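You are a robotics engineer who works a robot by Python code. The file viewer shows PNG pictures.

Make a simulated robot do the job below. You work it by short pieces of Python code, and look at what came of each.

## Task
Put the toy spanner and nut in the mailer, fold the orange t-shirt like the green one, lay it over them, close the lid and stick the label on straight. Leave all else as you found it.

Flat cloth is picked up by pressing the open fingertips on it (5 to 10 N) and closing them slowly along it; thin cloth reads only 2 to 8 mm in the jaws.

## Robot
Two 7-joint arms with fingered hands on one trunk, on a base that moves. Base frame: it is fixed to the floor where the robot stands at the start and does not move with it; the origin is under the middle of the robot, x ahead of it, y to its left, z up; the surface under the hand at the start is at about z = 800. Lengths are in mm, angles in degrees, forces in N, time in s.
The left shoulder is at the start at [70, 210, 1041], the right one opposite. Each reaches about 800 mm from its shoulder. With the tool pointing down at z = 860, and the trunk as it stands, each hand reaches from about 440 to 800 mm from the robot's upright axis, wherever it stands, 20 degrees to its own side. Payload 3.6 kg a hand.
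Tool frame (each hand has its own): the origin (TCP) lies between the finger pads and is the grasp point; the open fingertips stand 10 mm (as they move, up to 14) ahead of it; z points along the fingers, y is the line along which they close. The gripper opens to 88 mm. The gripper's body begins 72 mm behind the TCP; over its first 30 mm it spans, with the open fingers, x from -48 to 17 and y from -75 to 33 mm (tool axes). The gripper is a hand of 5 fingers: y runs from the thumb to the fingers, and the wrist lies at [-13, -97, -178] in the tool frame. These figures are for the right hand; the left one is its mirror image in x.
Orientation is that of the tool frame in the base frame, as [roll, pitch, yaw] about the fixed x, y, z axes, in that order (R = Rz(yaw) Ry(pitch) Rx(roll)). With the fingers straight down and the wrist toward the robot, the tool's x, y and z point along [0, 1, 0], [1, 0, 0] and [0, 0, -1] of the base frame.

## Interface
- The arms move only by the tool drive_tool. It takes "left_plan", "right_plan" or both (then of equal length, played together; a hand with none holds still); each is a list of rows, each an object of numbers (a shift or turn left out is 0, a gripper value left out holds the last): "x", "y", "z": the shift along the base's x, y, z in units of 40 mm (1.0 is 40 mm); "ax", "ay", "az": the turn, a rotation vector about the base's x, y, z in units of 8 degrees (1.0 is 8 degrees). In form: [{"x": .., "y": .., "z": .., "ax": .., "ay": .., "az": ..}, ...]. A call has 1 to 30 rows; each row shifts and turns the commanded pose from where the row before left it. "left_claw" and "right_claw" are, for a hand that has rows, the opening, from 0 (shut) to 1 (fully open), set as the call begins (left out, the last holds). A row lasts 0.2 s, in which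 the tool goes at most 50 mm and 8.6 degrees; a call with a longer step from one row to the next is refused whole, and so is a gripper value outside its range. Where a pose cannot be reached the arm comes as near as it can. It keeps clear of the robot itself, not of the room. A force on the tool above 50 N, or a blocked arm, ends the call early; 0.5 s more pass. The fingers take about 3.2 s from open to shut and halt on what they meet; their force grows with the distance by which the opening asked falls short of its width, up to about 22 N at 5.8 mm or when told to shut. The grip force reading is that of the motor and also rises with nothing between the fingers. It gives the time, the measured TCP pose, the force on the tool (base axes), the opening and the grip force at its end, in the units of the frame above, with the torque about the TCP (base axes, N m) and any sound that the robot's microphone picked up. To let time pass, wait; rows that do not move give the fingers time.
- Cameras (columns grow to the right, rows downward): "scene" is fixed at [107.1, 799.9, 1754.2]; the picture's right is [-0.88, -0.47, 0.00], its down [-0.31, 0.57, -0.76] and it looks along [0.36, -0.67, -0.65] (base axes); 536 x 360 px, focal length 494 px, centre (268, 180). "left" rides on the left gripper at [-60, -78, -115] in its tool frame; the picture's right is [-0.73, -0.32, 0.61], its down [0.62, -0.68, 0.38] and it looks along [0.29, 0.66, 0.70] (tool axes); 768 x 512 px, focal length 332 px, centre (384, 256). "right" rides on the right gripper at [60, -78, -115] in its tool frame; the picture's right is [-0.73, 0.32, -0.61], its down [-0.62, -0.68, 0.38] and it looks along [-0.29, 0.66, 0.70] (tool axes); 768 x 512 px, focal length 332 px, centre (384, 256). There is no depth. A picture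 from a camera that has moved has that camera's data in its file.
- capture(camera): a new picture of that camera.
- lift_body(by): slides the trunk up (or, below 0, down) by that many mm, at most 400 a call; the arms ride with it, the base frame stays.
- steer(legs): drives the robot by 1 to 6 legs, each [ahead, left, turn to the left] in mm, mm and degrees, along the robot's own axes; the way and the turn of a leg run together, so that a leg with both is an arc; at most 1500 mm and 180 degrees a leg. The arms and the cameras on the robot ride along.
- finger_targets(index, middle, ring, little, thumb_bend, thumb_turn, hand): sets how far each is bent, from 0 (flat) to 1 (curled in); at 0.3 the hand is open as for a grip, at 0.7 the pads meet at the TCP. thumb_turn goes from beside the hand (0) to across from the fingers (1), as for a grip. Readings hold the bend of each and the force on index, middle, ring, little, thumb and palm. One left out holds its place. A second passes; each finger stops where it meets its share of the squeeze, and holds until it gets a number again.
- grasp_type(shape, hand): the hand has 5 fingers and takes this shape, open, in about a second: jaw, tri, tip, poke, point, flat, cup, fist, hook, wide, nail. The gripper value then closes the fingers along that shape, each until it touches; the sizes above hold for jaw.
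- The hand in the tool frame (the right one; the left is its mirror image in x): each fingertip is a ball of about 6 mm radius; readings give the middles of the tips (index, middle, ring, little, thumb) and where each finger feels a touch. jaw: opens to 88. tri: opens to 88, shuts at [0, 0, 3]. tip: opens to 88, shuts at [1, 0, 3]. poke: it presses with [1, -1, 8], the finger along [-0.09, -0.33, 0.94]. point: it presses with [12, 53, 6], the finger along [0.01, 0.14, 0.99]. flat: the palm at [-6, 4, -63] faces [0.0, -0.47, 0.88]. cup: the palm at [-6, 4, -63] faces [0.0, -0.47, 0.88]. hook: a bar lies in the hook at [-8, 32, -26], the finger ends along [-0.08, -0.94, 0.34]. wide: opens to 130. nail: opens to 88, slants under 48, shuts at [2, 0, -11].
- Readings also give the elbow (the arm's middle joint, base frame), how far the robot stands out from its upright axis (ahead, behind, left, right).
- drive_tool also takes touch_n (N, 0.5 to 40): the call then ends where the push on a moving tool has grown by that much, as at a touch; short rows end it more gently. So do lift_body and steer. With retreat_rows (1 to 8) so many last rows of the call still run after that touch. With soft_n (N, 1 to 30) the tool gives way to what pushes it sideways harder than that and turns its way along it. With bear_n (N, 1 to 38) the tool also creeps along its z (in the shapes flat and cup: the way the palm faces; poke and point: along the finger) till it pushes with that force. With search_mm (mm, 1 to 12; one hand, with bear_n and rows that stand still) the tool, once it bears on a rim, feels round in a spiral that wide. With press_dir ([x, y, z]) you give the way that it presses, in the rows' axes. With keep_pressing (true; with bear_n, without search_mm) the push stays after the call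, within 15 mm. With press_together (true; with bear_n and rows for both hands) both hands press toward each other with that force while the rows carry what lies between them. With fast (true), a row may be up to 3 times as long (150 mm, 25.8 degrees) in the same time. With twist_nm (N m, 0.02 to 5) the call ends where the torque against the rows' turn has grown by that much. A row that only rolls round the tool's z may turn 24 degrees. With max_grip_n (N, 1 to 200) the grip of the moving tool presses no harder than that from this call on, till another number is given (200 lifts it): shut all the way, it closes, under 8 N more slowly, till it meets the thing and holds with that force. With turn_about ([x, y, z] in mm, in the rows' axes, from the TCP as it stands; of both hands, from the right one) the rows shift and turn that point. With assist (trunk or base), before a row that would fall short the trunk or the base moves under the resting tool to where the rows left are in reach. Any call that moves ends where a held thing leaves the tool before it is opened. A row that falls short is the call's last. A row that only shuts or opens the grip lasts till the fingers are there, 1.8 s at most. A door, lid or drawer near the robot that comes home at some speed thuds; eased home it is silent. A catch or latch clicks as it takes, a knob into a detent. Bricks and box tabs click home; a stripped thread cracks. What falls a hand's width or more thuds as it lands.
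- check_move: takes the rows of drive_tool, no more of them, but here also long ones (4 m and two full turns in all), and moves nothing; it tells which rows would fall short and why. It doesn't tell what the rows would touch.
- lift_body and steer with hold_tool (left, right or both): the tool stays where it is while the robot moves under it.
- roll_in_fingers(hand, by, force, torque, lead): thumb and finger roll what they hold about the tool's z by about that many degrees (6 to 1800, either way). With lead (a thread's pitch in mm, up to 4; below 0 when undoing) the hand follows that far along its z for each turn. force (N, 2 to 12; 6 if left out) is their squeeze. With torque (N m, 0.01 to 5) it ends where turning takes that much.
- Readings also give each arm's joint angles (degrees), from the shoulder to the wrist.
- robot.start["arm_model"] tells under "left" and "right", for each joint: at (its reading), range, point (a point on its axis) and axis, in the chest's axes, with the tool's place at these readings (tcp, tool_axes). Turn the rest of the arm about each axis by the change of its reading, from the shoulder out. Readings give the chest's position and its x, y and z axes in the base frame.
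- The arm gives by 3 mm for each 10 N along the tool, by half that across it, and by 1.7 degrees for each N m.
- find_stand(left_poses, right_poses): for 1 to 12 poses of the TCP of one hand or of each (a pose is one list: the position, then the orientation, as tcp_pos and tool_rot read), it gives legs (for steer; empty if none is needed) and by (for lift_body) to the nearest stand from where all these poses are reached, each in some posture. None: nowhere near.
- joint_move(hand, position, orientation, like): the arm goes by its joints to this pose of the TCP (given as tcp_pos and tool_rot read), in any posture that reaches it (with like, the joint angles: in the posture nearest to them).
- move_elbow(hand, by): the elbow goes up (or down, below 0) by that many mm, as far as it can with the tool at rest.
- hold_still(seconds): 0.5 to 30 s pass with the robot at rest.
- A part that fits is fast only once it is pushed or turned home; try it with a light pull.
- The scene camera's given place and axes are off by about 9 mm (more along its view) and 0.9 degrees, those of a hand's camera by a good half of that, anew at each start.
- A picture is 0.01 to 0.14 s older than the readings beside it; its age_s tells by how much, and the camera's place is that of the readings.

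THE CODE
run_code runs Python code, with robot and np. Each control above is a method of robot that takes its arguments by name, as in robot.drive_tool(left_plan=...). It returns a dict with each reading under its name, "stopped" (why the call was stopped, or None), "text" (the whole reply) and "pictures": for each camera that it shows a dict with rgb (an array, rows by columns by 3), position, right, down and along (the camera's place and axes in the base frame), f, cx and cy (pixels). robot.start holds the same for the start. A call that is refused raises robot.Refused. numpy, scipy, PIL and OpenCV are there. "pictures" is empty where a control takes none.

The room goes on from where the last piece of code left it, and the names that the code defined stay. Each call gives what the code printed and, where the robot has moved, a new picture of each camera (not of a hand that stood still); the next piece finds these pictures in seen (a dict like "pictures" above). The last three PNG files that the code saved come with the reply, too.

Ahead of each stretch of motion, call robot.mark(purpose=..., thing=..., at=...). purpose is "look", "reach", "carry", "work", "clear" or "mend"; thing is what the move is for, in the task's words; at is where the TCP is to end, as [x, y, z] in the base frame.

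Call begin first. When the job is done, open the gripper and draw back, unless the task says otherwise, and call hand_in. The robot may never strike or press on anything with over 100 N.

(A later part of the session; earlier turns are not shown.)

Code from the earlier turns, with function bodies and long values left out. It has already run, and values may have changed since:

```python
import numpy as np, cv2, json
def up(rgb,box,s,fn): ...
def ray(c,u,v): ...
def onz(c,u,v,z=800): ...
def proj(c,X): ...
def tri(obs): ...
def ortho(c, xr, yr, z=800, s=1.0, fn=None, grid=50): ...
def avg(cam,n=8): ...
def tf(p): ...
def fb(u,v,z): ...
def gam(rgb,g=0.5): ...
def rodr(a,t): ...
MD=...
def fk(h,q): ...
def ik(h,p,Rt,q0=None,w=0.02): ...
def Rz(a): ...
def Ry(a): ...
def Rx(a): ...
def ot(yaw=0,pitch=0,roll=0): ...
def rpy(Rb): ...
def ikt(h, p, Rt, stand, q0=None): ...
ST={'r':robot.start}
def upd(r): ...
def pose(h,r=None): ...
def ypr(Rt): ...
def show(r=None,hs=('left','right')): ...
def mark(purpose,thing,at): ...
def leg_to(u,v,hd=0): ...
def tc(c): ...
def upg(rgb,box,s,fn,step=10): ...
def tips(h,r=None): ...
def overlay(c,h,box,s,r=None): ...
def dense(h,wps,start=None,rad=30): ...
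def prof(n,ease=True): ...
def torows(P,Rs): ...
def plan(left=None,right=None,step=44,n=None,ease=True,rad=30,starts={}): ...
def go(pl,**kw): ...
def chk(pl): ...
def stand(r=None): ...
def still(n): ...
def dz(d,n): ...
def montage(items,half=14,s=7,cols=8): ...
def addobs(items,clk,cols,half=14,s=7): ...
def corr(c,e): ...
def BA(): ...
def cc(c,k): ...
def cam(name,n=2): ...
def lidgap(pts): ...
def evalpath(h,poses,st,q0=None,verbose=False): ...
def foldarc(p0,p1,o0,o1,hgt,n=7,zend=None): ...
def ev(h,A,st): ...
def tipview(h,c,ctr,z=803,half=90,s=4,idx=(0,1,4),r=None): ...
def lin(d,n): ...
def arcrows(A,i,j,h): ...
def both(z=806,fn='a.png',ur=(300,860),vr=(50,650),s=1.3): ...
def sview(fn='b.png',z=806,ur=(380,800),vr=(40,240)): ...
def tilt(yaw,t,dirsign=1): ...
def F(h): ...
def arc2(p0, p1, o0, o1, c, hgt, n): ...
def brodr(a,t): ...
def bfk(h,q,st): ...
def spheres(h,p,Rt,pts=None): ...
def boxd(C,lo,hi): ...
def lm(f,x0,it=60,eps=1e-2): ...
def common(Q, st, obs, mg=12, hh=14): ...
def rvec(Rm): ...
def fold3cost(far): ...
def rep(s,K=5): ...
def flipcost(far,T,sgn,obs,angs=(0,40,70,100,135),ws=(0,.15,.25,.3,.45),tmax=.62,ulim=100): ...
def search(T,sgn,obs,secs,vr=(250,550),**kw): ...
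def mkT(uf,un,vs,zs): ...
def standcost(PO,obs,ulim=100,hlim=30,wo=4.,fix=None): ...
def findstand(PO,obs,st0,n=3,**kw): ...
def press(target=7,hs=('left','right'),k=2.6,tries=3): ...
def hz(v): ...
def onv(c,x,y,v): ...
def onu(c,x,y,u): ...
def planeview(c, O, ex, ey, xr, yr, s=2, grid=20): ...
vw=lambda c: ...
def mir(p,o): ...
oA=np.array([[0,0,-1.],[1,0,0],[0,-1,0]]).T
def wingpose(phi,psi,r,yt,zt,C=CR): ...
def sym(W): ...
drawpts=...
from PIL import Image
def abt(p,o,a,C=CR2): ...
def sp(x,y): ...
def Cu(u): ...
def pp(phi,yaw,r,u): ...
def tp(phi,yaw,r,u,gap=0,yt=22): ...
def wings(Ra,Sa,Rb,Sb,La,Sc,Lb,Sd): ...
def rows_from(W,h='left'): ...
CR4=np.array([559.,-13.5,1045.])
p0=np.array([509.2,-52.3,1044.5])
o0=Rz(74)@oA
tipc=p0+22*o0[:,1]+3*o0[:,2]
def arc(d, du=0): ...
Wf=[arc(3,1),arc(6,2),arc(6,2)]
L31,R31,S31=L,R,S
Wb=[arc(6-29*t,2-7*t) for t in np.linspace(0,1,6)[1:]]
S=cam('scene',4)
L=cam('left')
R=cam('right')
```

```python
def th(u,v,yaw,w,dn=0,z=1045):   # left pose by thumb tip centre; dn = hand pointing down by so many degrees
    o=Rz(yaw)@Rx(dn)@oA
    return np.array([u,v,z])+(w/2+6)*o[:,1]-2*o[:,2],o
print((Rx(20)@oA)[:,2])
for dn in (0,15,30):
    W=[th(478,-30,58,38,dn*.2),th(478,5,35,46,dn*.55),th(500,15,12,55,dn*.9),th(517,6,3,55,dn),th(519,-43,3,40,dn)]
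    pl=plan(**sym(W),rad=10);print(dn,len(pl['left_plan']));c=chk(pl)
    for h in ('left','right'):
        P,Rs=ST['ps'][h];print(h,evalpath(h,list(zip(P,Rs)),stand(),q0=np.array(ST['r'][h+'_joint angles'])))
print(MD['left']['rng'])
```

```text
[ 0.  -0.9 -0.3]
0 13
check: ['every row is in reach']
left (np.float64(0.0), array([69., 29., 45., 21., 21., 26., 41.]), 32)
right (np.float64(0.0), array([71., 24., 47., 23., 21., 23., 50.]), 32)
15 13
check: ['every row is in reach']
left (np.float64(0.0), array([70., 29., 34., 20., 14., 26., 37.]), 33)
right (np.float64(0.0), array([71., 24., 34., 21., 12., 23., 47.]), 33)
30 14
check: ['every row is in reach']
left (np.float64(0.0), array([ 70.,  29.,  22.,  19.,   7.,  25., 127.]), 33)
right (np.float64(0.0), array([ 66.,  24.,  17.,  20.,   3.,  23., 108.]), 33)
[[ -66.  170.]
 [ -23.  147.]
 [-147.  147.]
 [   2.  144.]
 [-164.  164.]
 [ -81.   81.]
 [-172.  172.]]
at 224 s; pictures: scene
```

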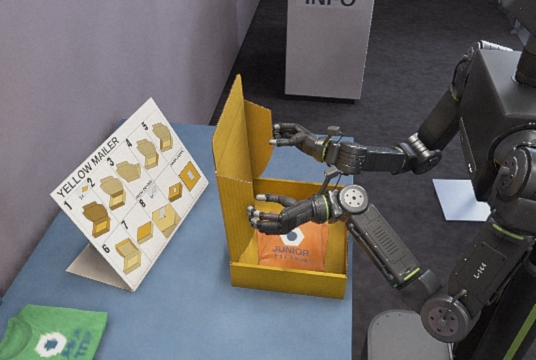

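```python
W=[th(464,-38,60,48,2),th(462,10,38,55,5),th(490,24,14,55,9),th(512,12,3,55,10)]
pl=plan(**sym(W),rad=14,step=38);print(len(pl['left_plan']));c=chk(pl)
P,Rs=ST['ps']['left']
for k,(p,o) in enumerate(zip(P,Rs)):
    w=min(55,32+5.5*k);print(k,'thumb',p-(w/2+6)*o[:,1]+2*o[:,2],'fing',p+(w/2+6)*o[:,1]+3*o[:,2],'little',p+o@np.array([40,20+(w-32)*.3,-44]))
```

```text
13
check: ['every row is in reach']
0 thumb [ 496.4  -58.1 1044.1] fing [ 509.7  -16.1 1044.1] little [ 464.    -4.9 1004.1]
1 thumb [ 491.   -56.5 1044.2] fing [ 507.6   -9.8 1044.3] little [ 461.8    2.2 1004.5]
2 thumb [ 479.9  -49.7 1044.5] fing [ 502.4    0.5 1044.6] little [ 456.9   15.4 1005.4]
3 thumb [ 465.8  -39.3 1044.9] fing [ 496.4   12.9 1044.9] little [ 451.8   32.1 1006.5]
4 thumb [ 462.2  -27.6 1044.9] fing [ 501.6   25.4 1045. ] little [ 458.3   48.8 1007.3]
5 thumb [ 461.7  -13.4 1044.9] fing [ 507.4   35.6 1045. ] little [ 466.4   64.  1008.1]
6 thumb [ 461.8    1.5 1045. ] fing [ 512.6   45.2 1045. ] little [ 474.6   78.3 1008.8]
7 thumb [ 465.    11.5 1045. ] fing [ 520.3   49.3 1045. ] little [ 485.7   86.8 1009.6]
8 thumb [ 472.    14.9 1044.9] fing [ 531.1   46.5 1045. ] little [ 500.6   88.2 1010.6]
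9 thumb [ 479.3   18.6 1044.9] fing [ 541.6   43.5 1045. ] little [ 515.6   88.9 1011.5]
10 thumb [ 487.    22.5 1045. ] fing [ 551.6   40.4 1044.9] little [ 530.6   88.9 1012.4]
11 thumb [ 497.9   19.6 1045. ] fing [ 564.    30.3 1044.9] little [ 548.4   81.2 1013. ]
12 thumb [ 507.5   14.4 1045. ] fing [ 574.3   19.5 1044.8] little [ 562.9   71.8 1013.4]
13 thumb [ 512.   12. 1045.] fing [ 579.    14.5 1044.8] little [ 569.6   67.3 1013.6]
at 224 s; pictures: scene
```

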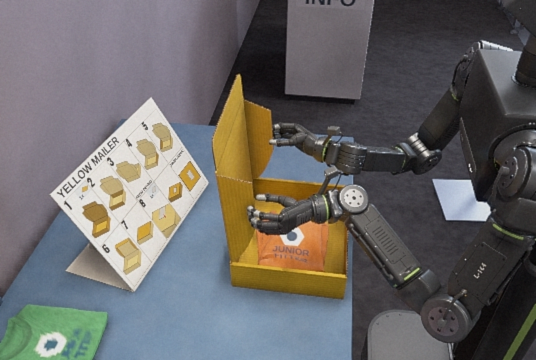

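```python
mark('reach','the side wings of the lid',W[-1][0])
r=go(pl,left_claw=0.625,right_claw=0.625)
print(tips('left'),tips('right'))
S=cam('scene',4);L=cam('left');R=cam('right')
upg(S['rgb'],(170,50,380,320),4,'a_scene.png');
```

```text
t 227.7 stopped: None stand [ -59.  -186.4   -0.2 1220. ] []
  left [ 544.9   15.7 1045.1] ypr [  3.3  -0.1 -80.2] F [-3.8 -1.8 -8.2] w 53.9 gf 0.0 jaw ff [0.0, 0.0, 0.0, 0.0, 0.2, 0.0] q [ 42.  55. -47.  84. 143. -30.   3.] el [ 152.7  261.6 1088. ]
  right [ 544.5 -338.6 1045.3] ypr [-2.8 -0.  80.1] F [-1.1 -1.7  0.8] w 53.9 gf 0.1 jaw ff [0.1, 0.0, 0.0, 0.0, 0.2, 0.1] q [ 52.  54. -63.  88. 153. -20.  -3.] el [ 172.6 -631.1 1106. ]
  >> ["left joints allow a turn about the tool's z of: [60.0, -100.0]", "right joints allow a turn about the tool's z of: [110.0, -70.0]"]
[[ 577.5   13.6 1049.8]
 [ 578.    16.2 1035.9]
 [ 579.2   21.4 1022.7]
 [ 579.9   33.4 1011.2]
 [ 510.6   11.4 1044.5]] [[ 578.9 -335.6 1048.8]
 [ 578.9 -338.5 1036.3]
 [ 578.6 -344.  1023. ]
 [ 578.4 -355.6 1012.3]
 [ 509.9 -334.2 1044.3]]
at 228 s; pictures: scene, right, left, a_scene.png
```

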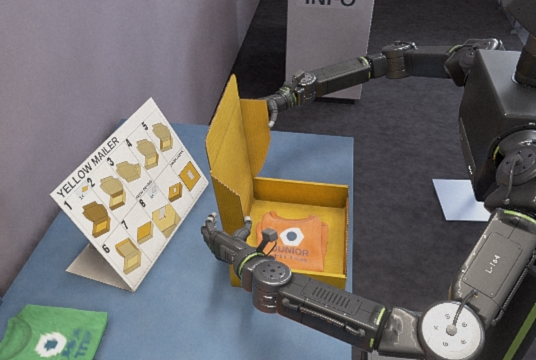

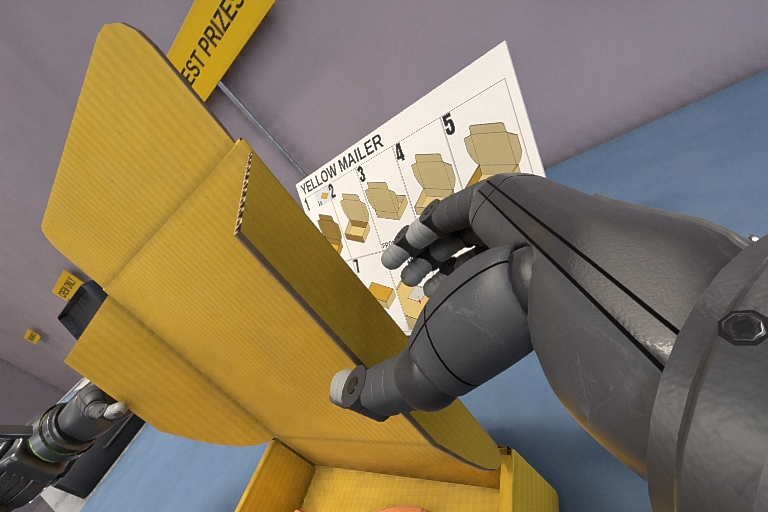

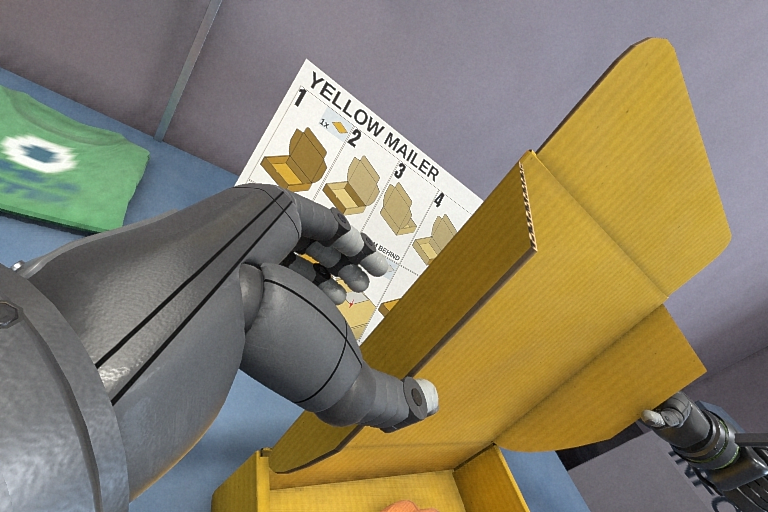

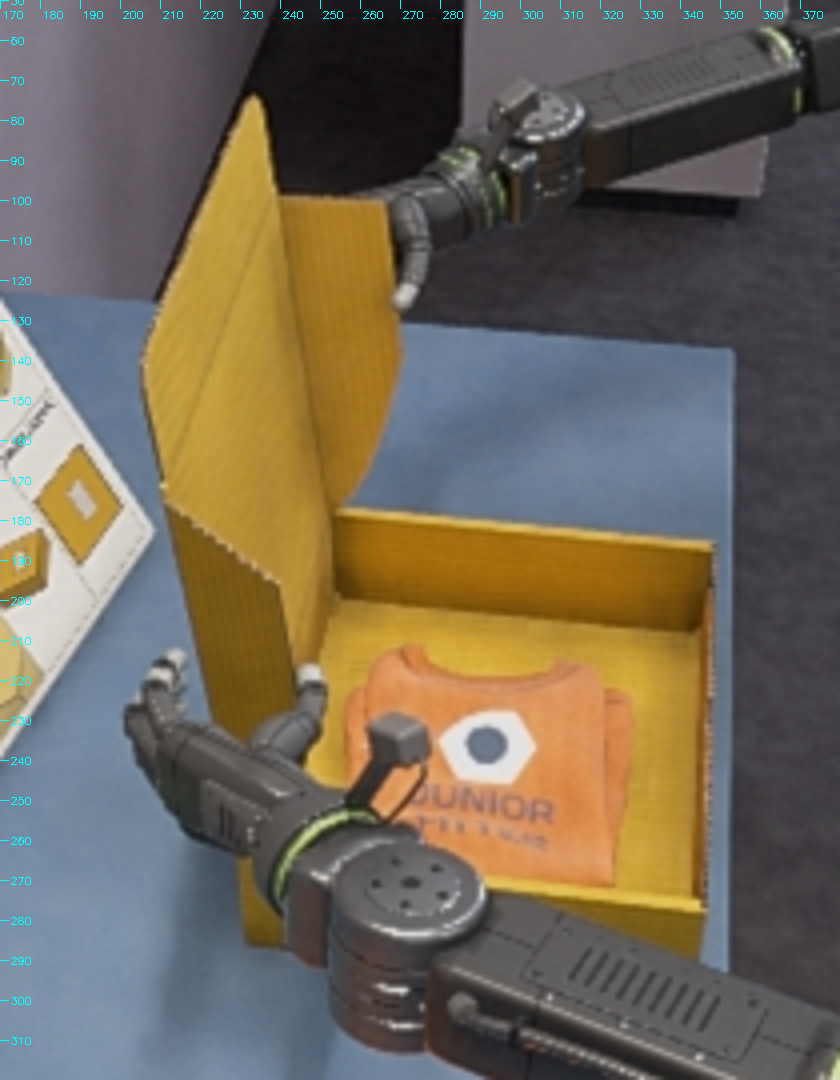

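```python
print('R corner',tri([(R,237,234),(L,706,371),(S,*sp(386,204))]))
print('R crease top',tri([(R,251,154),(L,664,304),(S,*sp(279,196))]))
print('L corner',tri([(L,535,251),(R,65,361),(S,*sp(280,584))]))
print('L crease top',tri([(L,521,162),(R,108,296),(S,*sp(167,503))]))
print('hinge ends',tri([(L,497,445),(S,*sp(335,510))]),tri([(R,273,438),(L,268,462)]))
for h in ('left','right'):print([l for l in ST['r']['text'].split('\n') if l.startswith(h+'_touch')])
upg(L['rgb'],(200,130,760,512),2,'a_left.png',step=20);upg(R['rgb'],(20,130,580,512),2,'a_right.png',step=20);
```

```text
R corner (array([ 522. , -341.5, 1112.1]), [array([-2.1,  5.3]), array([-1.3,  0.3]), array([-0.4, -0.9])])
R crease top (array([ 582.3, -310.1, 1130.5]), [array([-1.8,  0.5]), array([-1.6,  0.6]), array([-0.1, -0.5])])
L corner (array([ 523.7,   16.6, 1111.9]), [array([-1.1,  0.7]), array([-1.1,  1.2]), array([-0.6, -0.4])])
L crease top (array([ 584.4,  -13.9, 1130.4]), [array([-1.4,  1.1]), array([-0.8, -0. ]), array([-0.1, -0.2])])
hinge ends (array([ 549.5, -303.3,  889.8]), [array([-0.7, -1. ]), array([ 0.4, -0.1])]) (array([552.4, -11. , 880.8]), [array([-0.6,  3. ]), array([ 0.7, -5.5])])
[]
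[]
at 228 s; pictures: a_left.png, a_right.png
```

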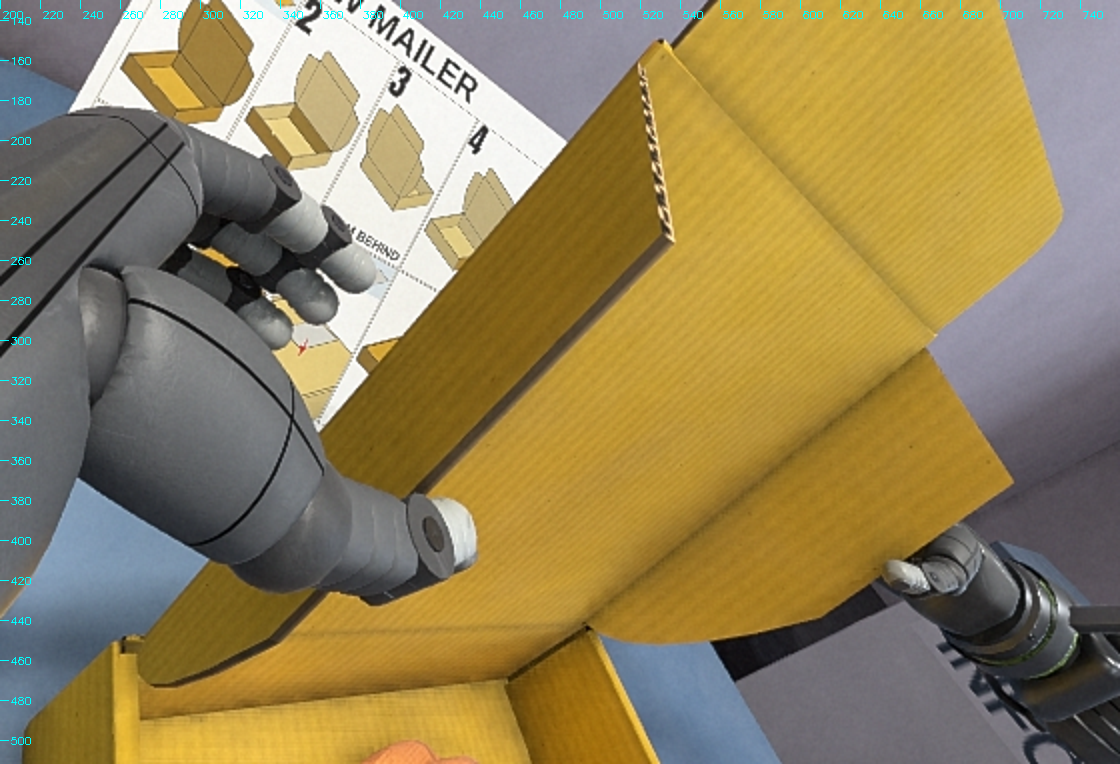

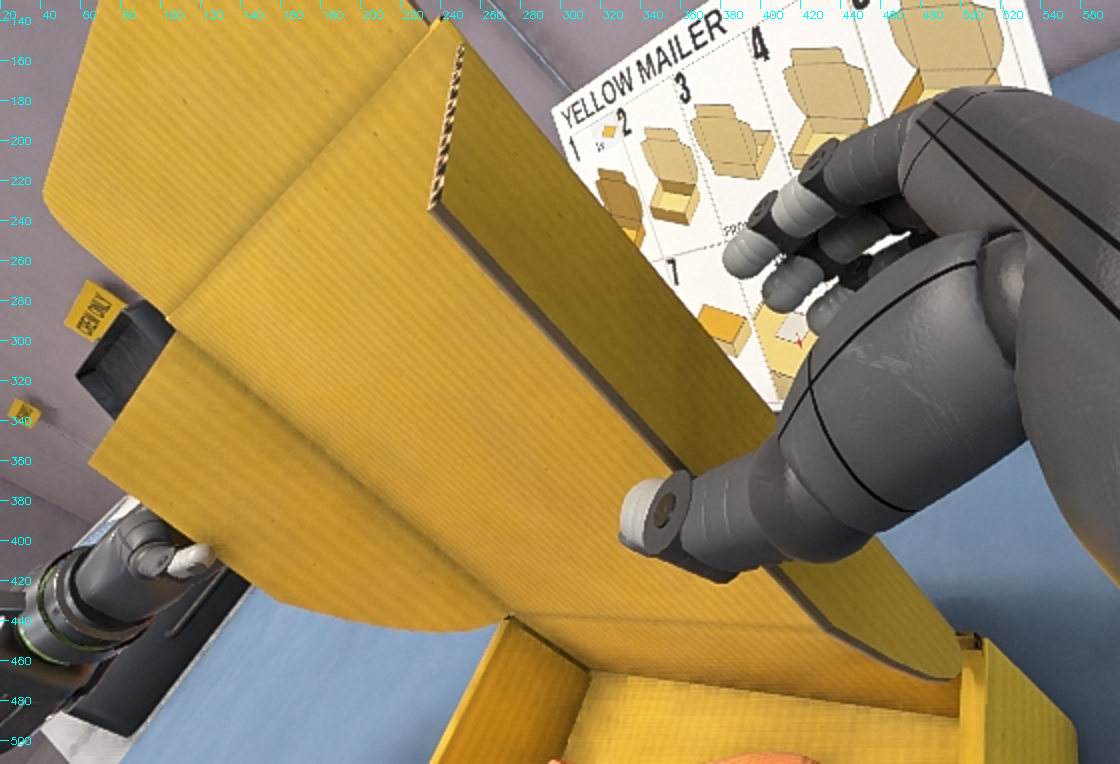

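```python
print('tuck crease L end',tri([(L,538,152),(R,105,289)]),'R end',tri([(R,236,141),(L,668,297)]))
# lid plane
HU,HZ=551.5,880.
lean=np.degrees(np.arctan2(583.4-HU,1130.5-HZ));print('lean',lean)
def lidpt(th,s,d,v):  # th: lid angle forward from vertical; s along lid; d toward inner side
    t=np.radians(th);return np.array([HU-s*np.sin(t)-d*np.cos(t),v,HZ+s*np.cos(t)-d*np.sin(t)])
P=[lidpt(-lean,331,0,-45),lidpt(-lean,331,0,-278)];Q=[lidpt(-lean,259,0,-13),lidpt(-lean,259,0,-310)]
for n_,c_ in (('L',L),('R',R)):
    im=drawpts(c_,P);im=drawpts(c_,Q,im=im);Image.fromarray(im).save(f'a_{n_}.png')
G=lidpt(-lean,259+52,0,-235);oG=ot(0,15,0);print(G)
Wr=[(np.array([548,-364,1090.]),ot(-2,0,70)),(np.array([580,-356,1185.]),ot(0,6,36)),(np.array([591,-292,1203.]),ot(0,13,8)),(G-3*oG[:,2],oG)]
pl=plan(right=Wr,rad=30);print(len(pl['right_plan']));c=chk(pl)
P,Rs=ST['ps']['right']
for k,(p,o) in enumerate(zip(P,Rs)):
    w=max(40,54-5.5*k);print(k,'thumb',p-(w/2+6)*o[:,1]+2*o[:,2],'fing',p+(w/2+6)*o[:,1]+3*o[:,2],'little',p+o@np.array([-36,w/2+5,-14]))
print(evalpath('right',list(zip(P,Rs)),stand(),q0=np.array(ST['r']['right_joint angles'])))
```

```text
tuck crease L end (array([ 586.7,  -19.7, 1138. ]), [array([-2.9,  2.5]), array([-1.7, -0.9])]) R end (array([ 584.6, -307.5, 1138.9]), [array([-0.4, -0.3]), array([-0.2,  0.1])])
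lean 7.257286934550914
[ 590.8 -235.  1188.5]
13
check: ['every row is in reach']
0 thumb [ 511.7 -335.  1045. ] fing [ 577.6 -337.2 1044.8] little [ 575.5 -360.1 1012.2]
1 thumb [ 515.3 -341.8 1056.4] fing [ 575.8 -343.6 1056.2] little [ 573.7 -367.9 1024.7]
2 thumb [ 520.2 -354.8 1080. ] fing [ 575.2 -356.  1079.7] little [ 573.2 -383.2 1050.8]
3 thumb [ 527.2 -360.  1103.9] fing [ 579.2 -360.9 1104.4] little [ 577.6 -391.7 1079.2]
4 thumb [ 534.2 -358.6 1123.6] fing [ 586.2 -359.2 1125.2] little [ 585.  -393.  1104.1]
5 thumb [ 541.1 -357.2 1143.3] fing [ 593.1 -357.5 1146.1] little [ 592.4 -393.7 1129.4]
6 thumb [ 548.1 -355.9 1163.1] fing [ 600.  -355.8 1166.9] little [ 599.6 -393.8 1155. ]
7 thumb [ 554.2 -351.1 1179.2] fing [ 606.  -350.6 1184. ] little [ 605.7 -389.8 1177.1]
8 thumb [ 557.7 -336.4 1184.8] fing [ 609.3 -336.3 1191.2] little [ 608.3 -376.1 1189.2]
9 thumb [ 560.7 -320.1 1188.6] fing [ 612.1 -320.1 1196.5] little [ 610.3 -359.8 1199.4]
10 thumb [ 563.8 -303.9 1192.3] fing [ 614.9 -303.9 1201.9] little [ 612.1 -342.9 1209.6]
11 thumb [ 565.7 -279.5 1192. ] fing [ 616.6 -279.4 1203.1] little [ 612.6 -317.1 1215.3]
12 thumb [ 565.6 -249.7 1186. ] fing [ 616.2 -249.7 1198. ] little [ 611.3 -286.3 1212.9]
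13 thumb [ 565.4 -235.  1182.7] fing [ 615.9 -235.  1195.2] little [ 610.5 -271.  1211.4]
(np.float64(0.0), array([51., 43., 36., 54., 42., 20., 98.]), 16)
at 228 s; pictures: scene, a_L.png, a_R.png
```

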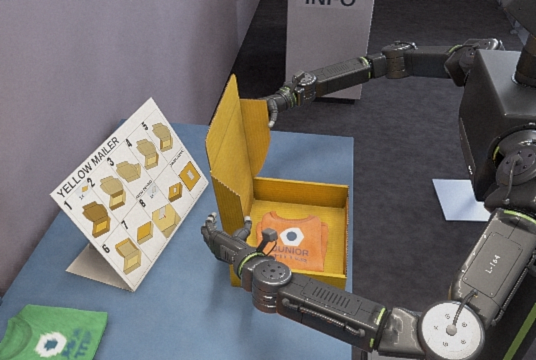

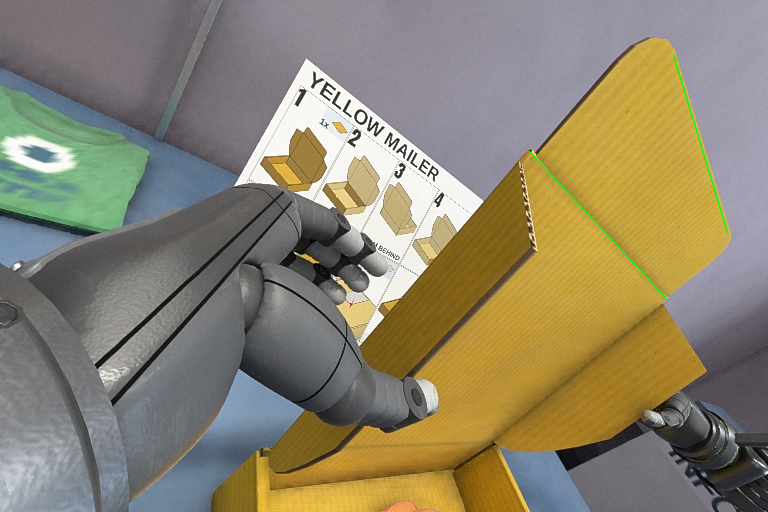

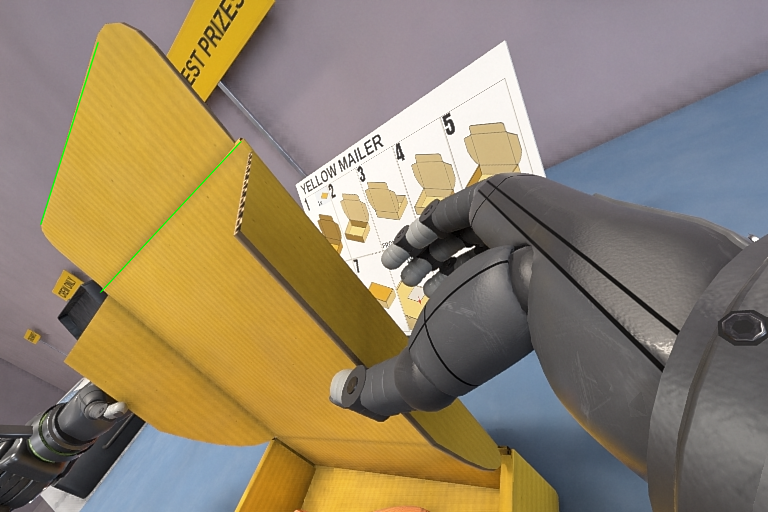

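```python
Wr=[(np.array([542,-370,1058.]),ot(-2,0,77)),(np.array([578,-362,1180.]),ot(0,6,38)),(np.array([590,-292,1203.]),ot(0,13,8)),(G-3*oG[:,2],oG)]
pl=plan(right=Wr,rad=22);print(len(pl['right_plan']));c=chk(pl)
mark('reach','the tuck flap of the lid',Wr[-1][0])
if 'every row' in c['text']: r=go(pl,right_claw=0.40)
print(tips('right'))
S=cam('scene',4);L=cam('left');R=cam('right')
im=drawpts(L,[lidpt(-lean,331,0,-45),lidpt(-lean,331,0,-278)]);im=drawpts(L,[lidpt(-lean,259,0,-13),lidpt(-lean,259,0,-310)],im=im);Image.fromarray(im).save('a_L.png')
upg(S['rgb'],(170,50,380,320),4,'a_scene.png');
```

```text
14
check: ['every row is in reach']
t 231.0 stopped: None stand [ -58.6 -185.5   -0.2 1219.6] []
  right [ 591.4 -234.8 1191.4] ypr [ 0.2 14.8  0. ] F [-1.5 -1.3 -0.8] w 36.0 gf 0.0 jaw ff [0.0, 0.0, 0.0, 0.0, 0.1, 0.0] q [ 116.   22. -106.   85.   66.  -64.   72.] el [ 275.6 -485.5 1342. ]
  >> ["right joints allow a turn about the tool's z of: [70.0, -100.0]"]
[[ 616.  -229.5 1194.3]
 [ 614.6 -243.8 1194.6]
 [ 614.1 -257.2 1197.1]
 [ 613.8 -270.5 1208.9]
 [ 568.5 -235.6 1183. ]]
at 231 s; pictures: scene, right, a_L.png, a_scene.png
```

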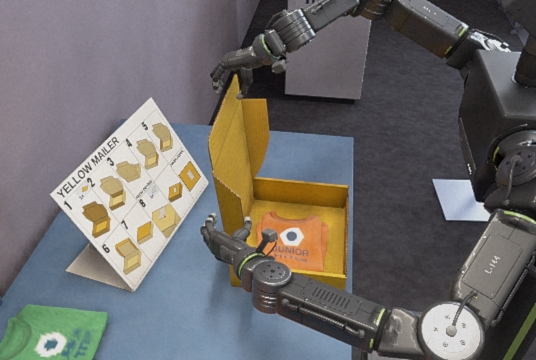

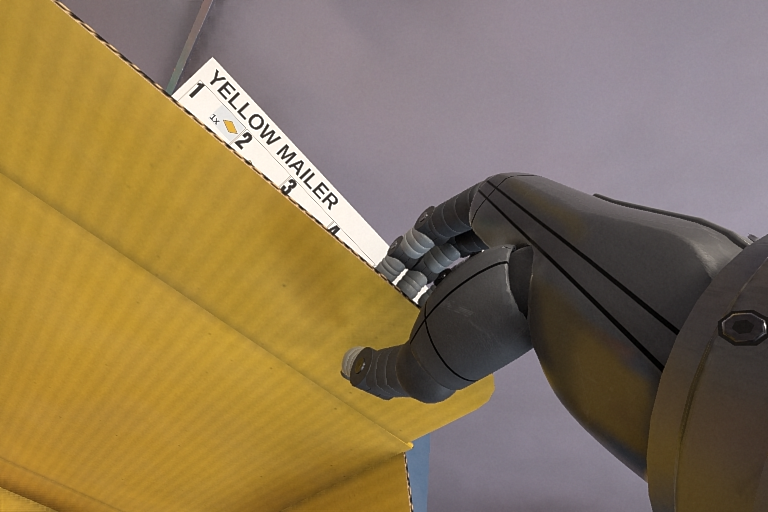

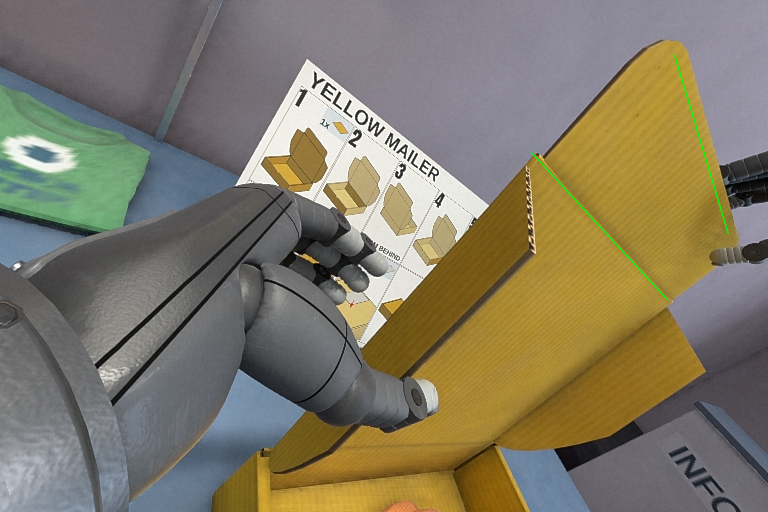

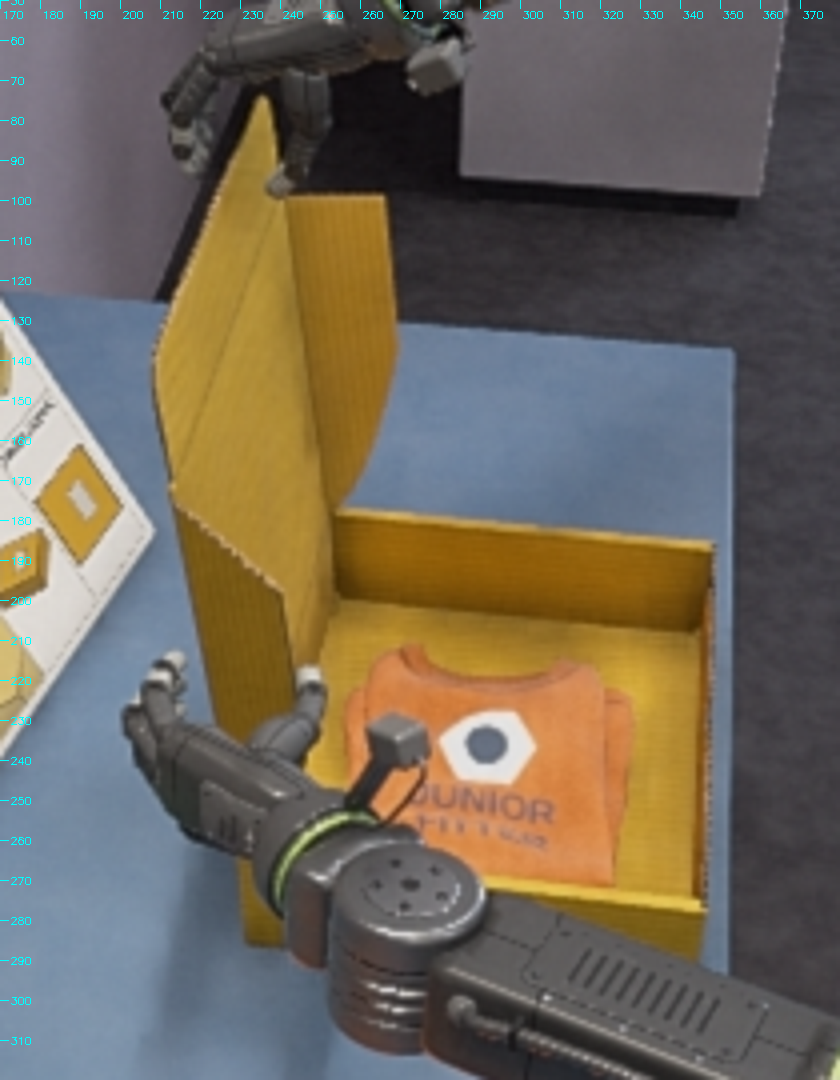

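```python
def tuckpt(th,beta,r,v,off=0):  # point on tuck at radius r, off toward outer face
    K=lidpt(th,259,0,v);g=np.radians(th+beta)
    return K+r*np.array([-np.sin(g),0,np.cos(g)])+off*np.array([np.cos(g),0,np.sin(g)])
def tpose(th,beta,pitch,r=52,v=-235):
    o=ot(0,pitch,0);return tuckpt(th,beta,r,v)-3*o[:,2],o
Wt1=[tpose(-6.5,6,21),tpose(-6,14,28),tpose(-6,24,35),tpose(-6.5,35,42),tpose(-7,46,48)]
Wt2=[tpose(-7.3,b,48+(b-46)*0.6) for b in (57,68,79,90,100,100)]
c=chk(rows_from(dict(right=Wt1+Wt2)))
mark('work','the tuck flap of the lid',Wt2[-1][0])
r=go(dict(right_plan=still(1)),right_claw=0,max_grip_n=16)
F0r=F('right')
if 'every row' in c['text'] and r['right_finger_force']>5:
    r=go(rows_from(dict(right=Wt1)))
print(tips('right'))
S=cam('scene',4);L=cam('left')
im=drawpts(L,[tuckpt(-7,46,72,-45),tuckpt(-7,46,72,-278)]);im=drawpts(L,[lidpt(-7,259,0,-13),lidpt(-7,259,0,-310)],im=im);Image.fromarray(im).save('a_L.png')
upg(S['rgb'],(170,50,380,320),4,'a_scene.png');
```

```text
check: ['right hand would fall short: row 7, 8, 9, 10 (row 7: joint 3, 6 at its end (1 is at the shoulder); short by 7.0 mm and 4.0 degrees; another posture of the arm reaches the last pose; with assist the robot looks for a place from which the rows are in reach)']
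t 233.2 stopped: None stand [ -58.5 -185.5   -0.2 1219.6] []
  right [ 590.9 -234.4 1191.5] ypr [ 0.5 14.7 -0. ] F [-2.5 -1.1 -1.1] w 0.0 gf 15.9 jaw ff [5.2, 3.8, 3.9, 2.1, 15.5, 0.0] q [ 116.   22. -106.   85.   66.  -64.   72.] el [ 275.6 -485.5 1342. ]
  >> ["right joints allow a turn about the tool's z of: [70.0, -100.0]"]
[[ 593.3 -230.3 1190.5]
 [ 593.6 -242.5 1189.2]
 [ 593.1 -258.1 1191.1]
 [ 595.  -270.  1202.8]
 [ 582.9 -234.4 1187.1]]
at 233 s; pictures: scene, right, a_L.png, a_scene.png
```

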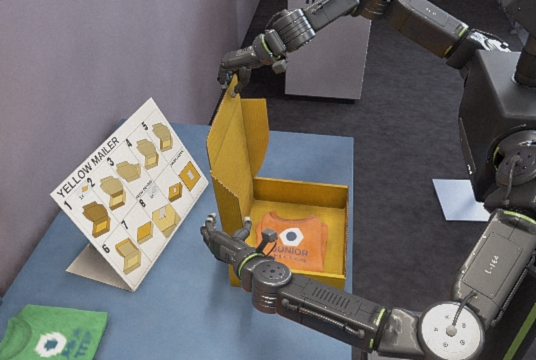

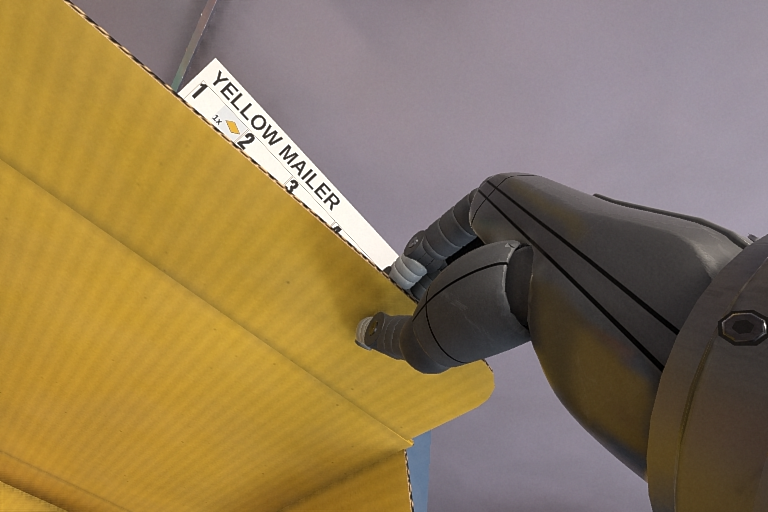

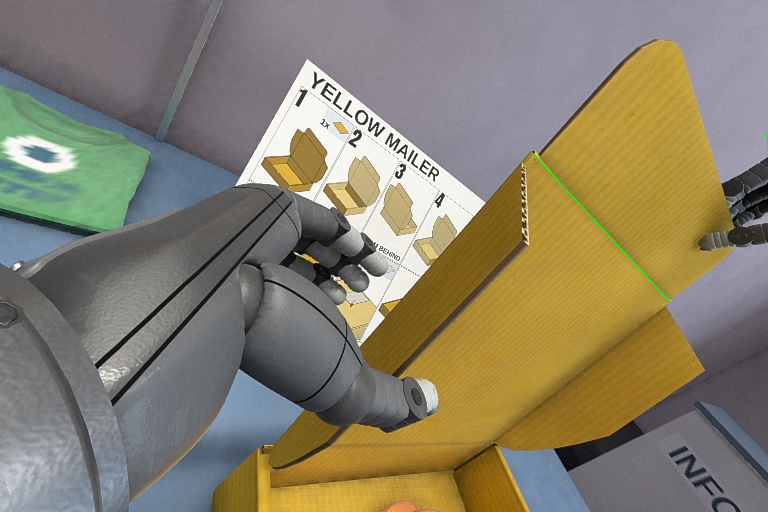

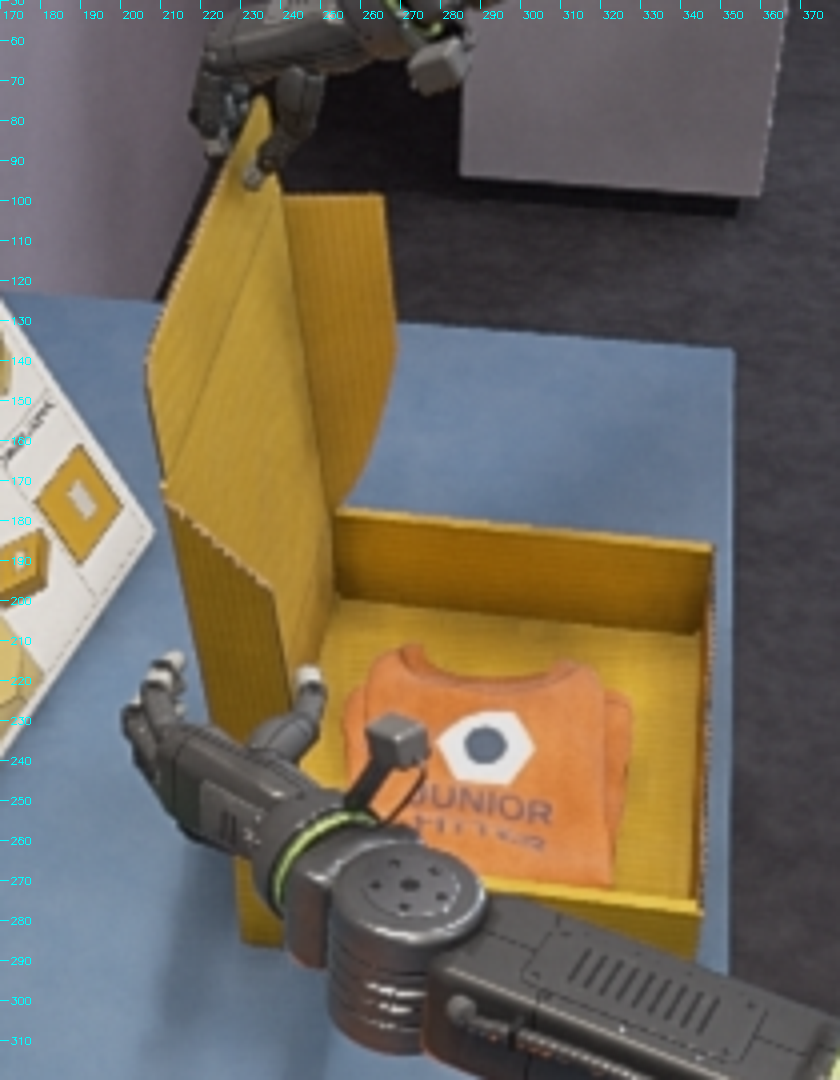

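```python
q0=np.array(ST['r']['right_joint angles'])
print(evalpath('right',Wt1+Wt2,stand(),q0=q0,verbose=True))
r_=robot.check_move(**rows_from(dict(right=Wt1+Wt2)));print(r_['text'])
```

```text
[ 580. -235. 1192.] [ 120.   23. -112.   93.   59.  -62.   83.] 0.0 el [ 268. -491. 1357.] gap 52
    [ 570. -235. 1192.] [ 121.   24. -114.  100.   48.  -63.   93.] 0.0 el [ 263. -499. 1360.] gap 53
    [ 561. -235. 1189.] [ 122.   25. -118.  107.   37.  -66.  103.] 0.0 el [ 260. -502. 1362.] gap 54
    [ 554. -235. 1185.] [ 123.   24. -122.  111.   27.  -70.  113.] 0.0 el [ 261. -498. 1365.] gap 53
    [ 548. -235. 1179.] [ 124.   22. -127.  114.   20.  -75.  121.] 0.0 el [ 262. -488. 1368.] gap 52
    [ 542. -235. 1172.] [ 126.   16. -135.  116.   14.  -81.  133.] 0.0 el [ 263. -460. 1382.] gap 51
    [ 536. -235. 1164.] [ 133.    5. -147.  117.   15.  -81.  148.] 14.1 el [ 250. -409. 1411.] gap 50
    [ 532. -235. 1154.] [ 130.    8. -147.  116.    8.  -81.  147.] 37.1 el [ 257. -425. 1400.] gap 44
    [ 530. -235. 1144.] [ 43.  25. -61. 114. -53. -66.  78.] 0.0 el [ 217. -505. 1021.] gap 52
    [ 530. -235. 1135.] [ 31.  19. -49. 110. -69. -52.  80.] 0.0 el [ 178. -473.  974.] gap 52
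    [ 530. -235. 1135.] [ 27.  16. -45. 110. -71. -48.  78.] 0.0 el [ 166. -459.  962.] gap 52
(np.float64(37.1), array([37., 28.,  0., 27., 93.,  0., 24.]), 44)
right hand would fall short: row 7, 8, 9, 10 (row 7: joint 3, 6 at its end (1 is at the shoulder); short by 7.0 mm and 4.0 degrees; another posture of the arm reaches the last pose; with assist the robot looks for a place from which the rows are in reach)
right fingertips at the last pose, as now bent (base frame): [[579.0, -35.0, 1137.0], [584.0, -46.0, 1137.0], [588.0, -62.0, 1137.0], [582.0, -78.0, 1142.0], [580.0, -39.0, 1126.0]]
at 233 s; pictures: scene
```

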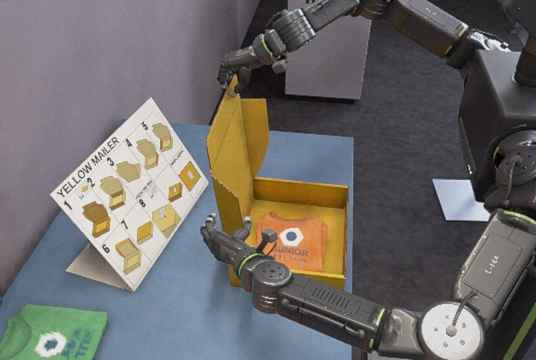

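```python
st=stand()
def swiv(h,p,o,st):
    # j6 magnitude against the elbow's height (outer side)
    t,Rt,pts=fk(h,np.array(ST['r'][h+'_joint angles']))
    Wp=np.vstack([pts[[1,3,5]],t])@Rz(st[2]).T+[st[0],st[1],st[3]]
    Sh,El,Wr_=Wp[:3];a=np.linalg.norm(El-Sh);b=np.linalg.norm(Wr_-El)
    p_,o_=pose(h);wl=o_.T@(Wr_-p_);Wn=p+o@wl
    ax=o@np.array([0,.6,.8]);d=np.linalg.norm(Wn-Sh);n=(Wn-Sh)/d
    x=(a*a-b*b+d*d)/(2*d);rr=np.sqrt(max(a*a-x*x,0))
    up=np.array([0,0,1.])-n[2]*n;up/=np.linalg.norm(up);out=np.cross(n,up)*(1 if h=='right' else -1)
    res=[]
    for s in range(30,181,15):
        E=Sh+x*n+rr*(np.cos(np.radians(s))*up+np.sin(np.radians(s))*out);f=(Wn-E)/b
        res.append((int(E[2]),int(np.degrees(np.arccos(f@ax)))))
    return res,Sh
for w in [pose('right')]+Wt1+Wt2[:-1]:
    res,Sh=swiv('right',*w,st);print(round(ypr(w[1])[1]),res)
print(Sh)
```

```text
15 [(1434, 37), (1406, 47), (1370, 56), (1328, 64), (1283, 72), (1238, 80), (1195, 85), (1159, 90), (1132, 93), (1114, 93), (1108, 92)]
21 [(1441, 37), (1411, 47), (1371, 56), (1324, 65), (1275, 73), (1225, 80), (1179, 85), (1139, 89), (1108, 91), (1089, 91), (1083, 89)]
28 [(1444, 40), (1411, 49), (1368, 58), (1318, 66), (1264, 73), (1210, 79), (1160, 84), (1117, 87), (1084, 88), (1063, 87), (1056, 85)]
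35 [(1443, 46), (1408, 54), (1362, 62), (1309, 69), (1252, 75), (1194, 79), (1141, 82), (1095, 84), (1060, 84), (1038, 82), (1031, 78)]
42 [(1437, 54), (1400, 61), (1353, 67), (1297, 72), (1237, 76), (1178, 78), (1122, 80), (1074, 80), (1037, 78), (1014, 75), (1007, 71)]
48 [(1428, 63), (1390, 68), (1341, 72), (1284, 75), (1223, 77), (1162, 78), (1105, 77), (1056, 75), (1018, 72), (995, 68), (987, 63)]
55 [(1414, 73), (1376, 76), (1326, 78), (1269, 79), (1207, 79), (1145, 77), (1087, 74), (1038, 70), (1000, 65), (976, 59), (968, 53)]
61 [(1396, 82), (1358, 84), (1308, 85), (1251, 84), (1189, 81), (1128, 77), (1071, 71), (1021, 65), (983, 58), (960, 51), (952, 43)]
68 [(1373, 92), (1336, 92), (1288, 91), (1232, 88), (1172, 83), (1112, 76), (1056, 69), (1008, 61), (971, 52), (948, 43), (940, 33)]
74 [(1346, 100), (1311, 99), (1265, 96), (1212, 91), (1154, 84), (1097, 76), (1043, 67), (997, 57), (962, 47), (940, 36), (932, 25)]
80 [(1321, 106), (1287, 105), (1244, 100), (1193, 94), (1138, 86), (1084, 77), (1033, 66), (990, 56), (956, 44), (935, 33), (928, 21)]
[   8.5 -395.9 1219.9]
at 233 s; pictures: none, as the robot has not moved
```

```python
r=go(rows_from(dict(right=Wt1)))
print(tips('right'),F('right')-F0r)
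S=cam('scene',4);L=cam('left')
im=drawpts(L,[tuckpt(-7,46,72,-45),tuckpt(-7,46,72,-278)]);im=drawpts(L,[lidpt(-7,259,0,-13),lidpt(-7,259,0,-310)],im=im);Image.fromarray(im).save('a_L.png')
upg(S['rgb'],(170,50,380,320),4,'a_scene.png');
```

```text
t 235.1 stopped: None stand [ -61.3 -185.7   -0.2 1220.3] []
  right [ 545.8 -235.3 1186.8] ypr [ 0.  48.3 -0.2] F [-2.6 -4.3 14.5] w 0.6 gf 16.0 jaw ff [7.9, 6.0, 4.9, 5.4, 19.5, 0.0] q [ 114.   28. -114.  115.   16.  -79.  109.] el [ 271.9 -516.1 1324. ]
  >> ["right joints allow a turn about the tool's z of: [0.0, -90.0]"]
[[ 551.3 -230.7 1188.6]
 [ 550.5 -243.1 1186.7]
 [ 550.4 -259.1 1188.5]
 [ 543.9 -271.6 1198.7]
 [ 542.3 -235.6 1181.4]] [-0.1 -3.2 15.6]
at 235 s; pictures: scene, right, a_L.png, a_scene.png
```

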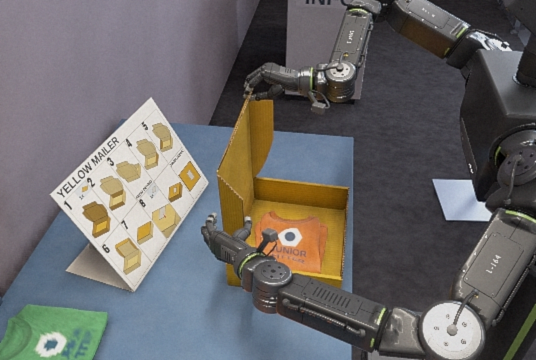

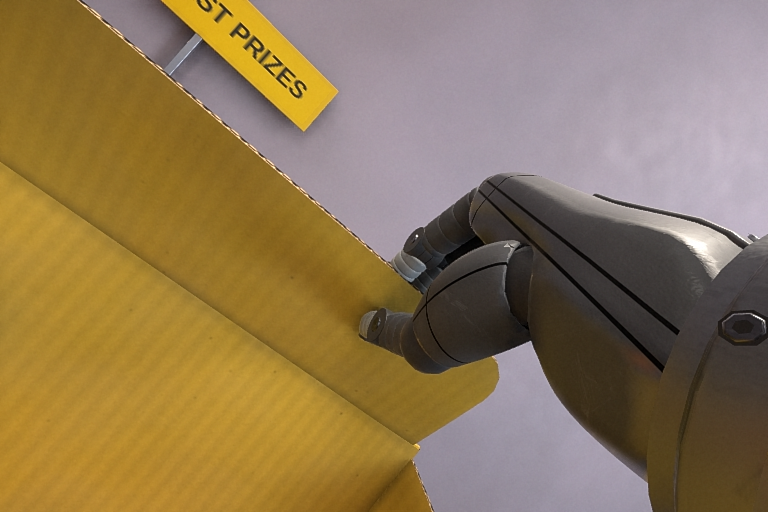

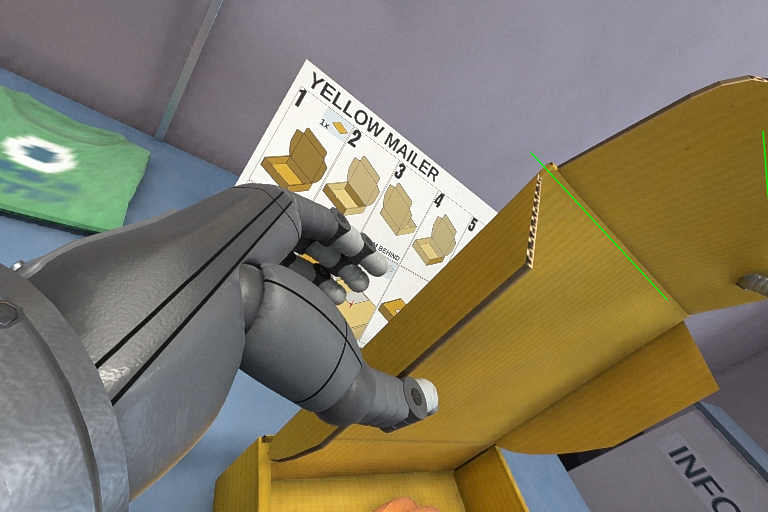

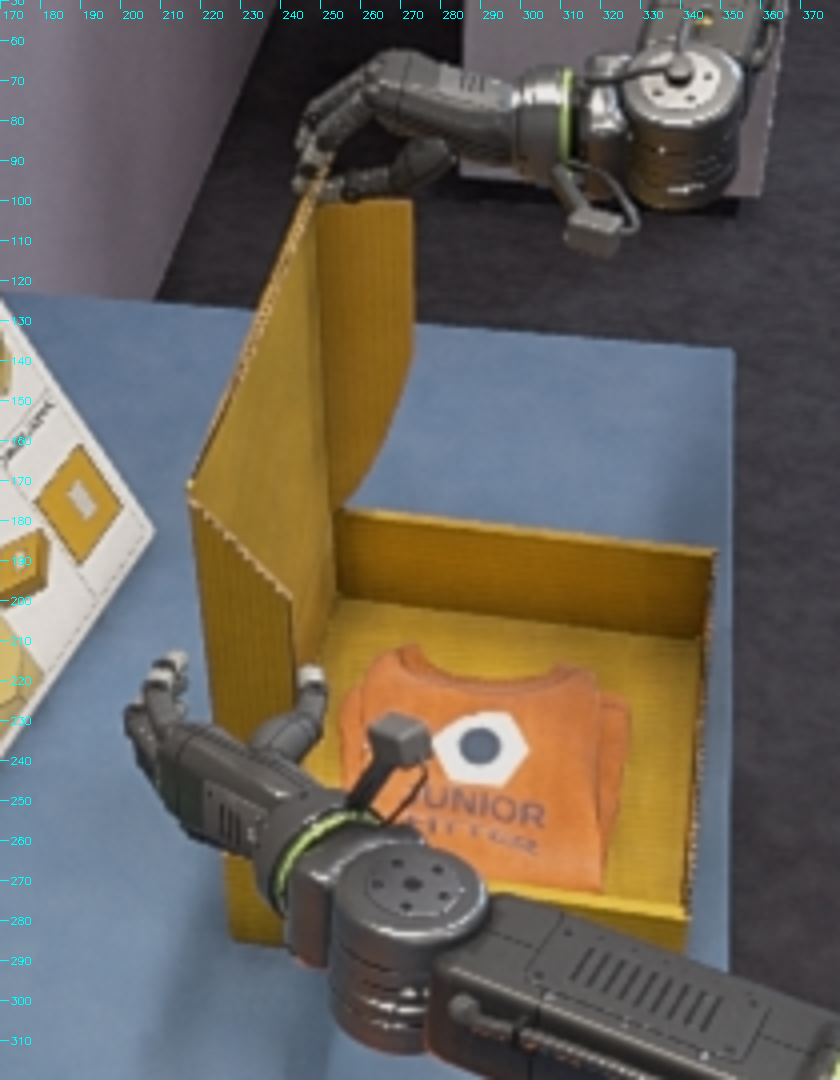

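```python
print('crease L',tri([(L,553,165),(S,*sp(192,487))]),'crease R',tri([(L,688,315),(R,417,446)]))
r=upd(robot.move_elbow(hand='right',by=-270));show(hs=['right'])
def rows_c(h,start,W):
    P=np.array([start[0]]+[w[0] for w in W]);Rs=np.array([start[1]]+[w[1] for w in W]);return {h+'_plan':torows(P,Rs)}
pl=rows_c('right',Wt1[-1],Wt2);c=chk(pl)
```

```text
crease L (array([ 571.8,  -17.2, 1139. ]), [array([-0.,  0.]), array([-0., -0.])]) crease R (array([ 569.8, -307.9, 1142.5]), [array([-4. , -8.7]), array([-3.3, 17.9])])
t 235.9 stopped: None stand [ -61.2 -185.8   -0.2 1220.4] []
  right [ 545.7 -235.  1186.3] ypr [ 0.  48.3 -0.2] F [-3.3 -4.6 13.6] w 0.9 gf 16.3 jaw ff [7.7, 6.1, 4.8, 5.0, 18.7, 0.1] q [ 108.   30. -108.  115.   13.  -81.  103.] el [ 277.3 -524.5 1298. ]
check: ['right hand would fall short: row 2, 3, 4, 5 (row 2: joint 3, 6 at its end (1 is at the shoulder); short by 7.0 mm and 4.0 degrees; another posture of the arm reaches the last pose; with assist the robot looks for a place from which the rows are in reach)']
at 236 s; pictures: scene
```

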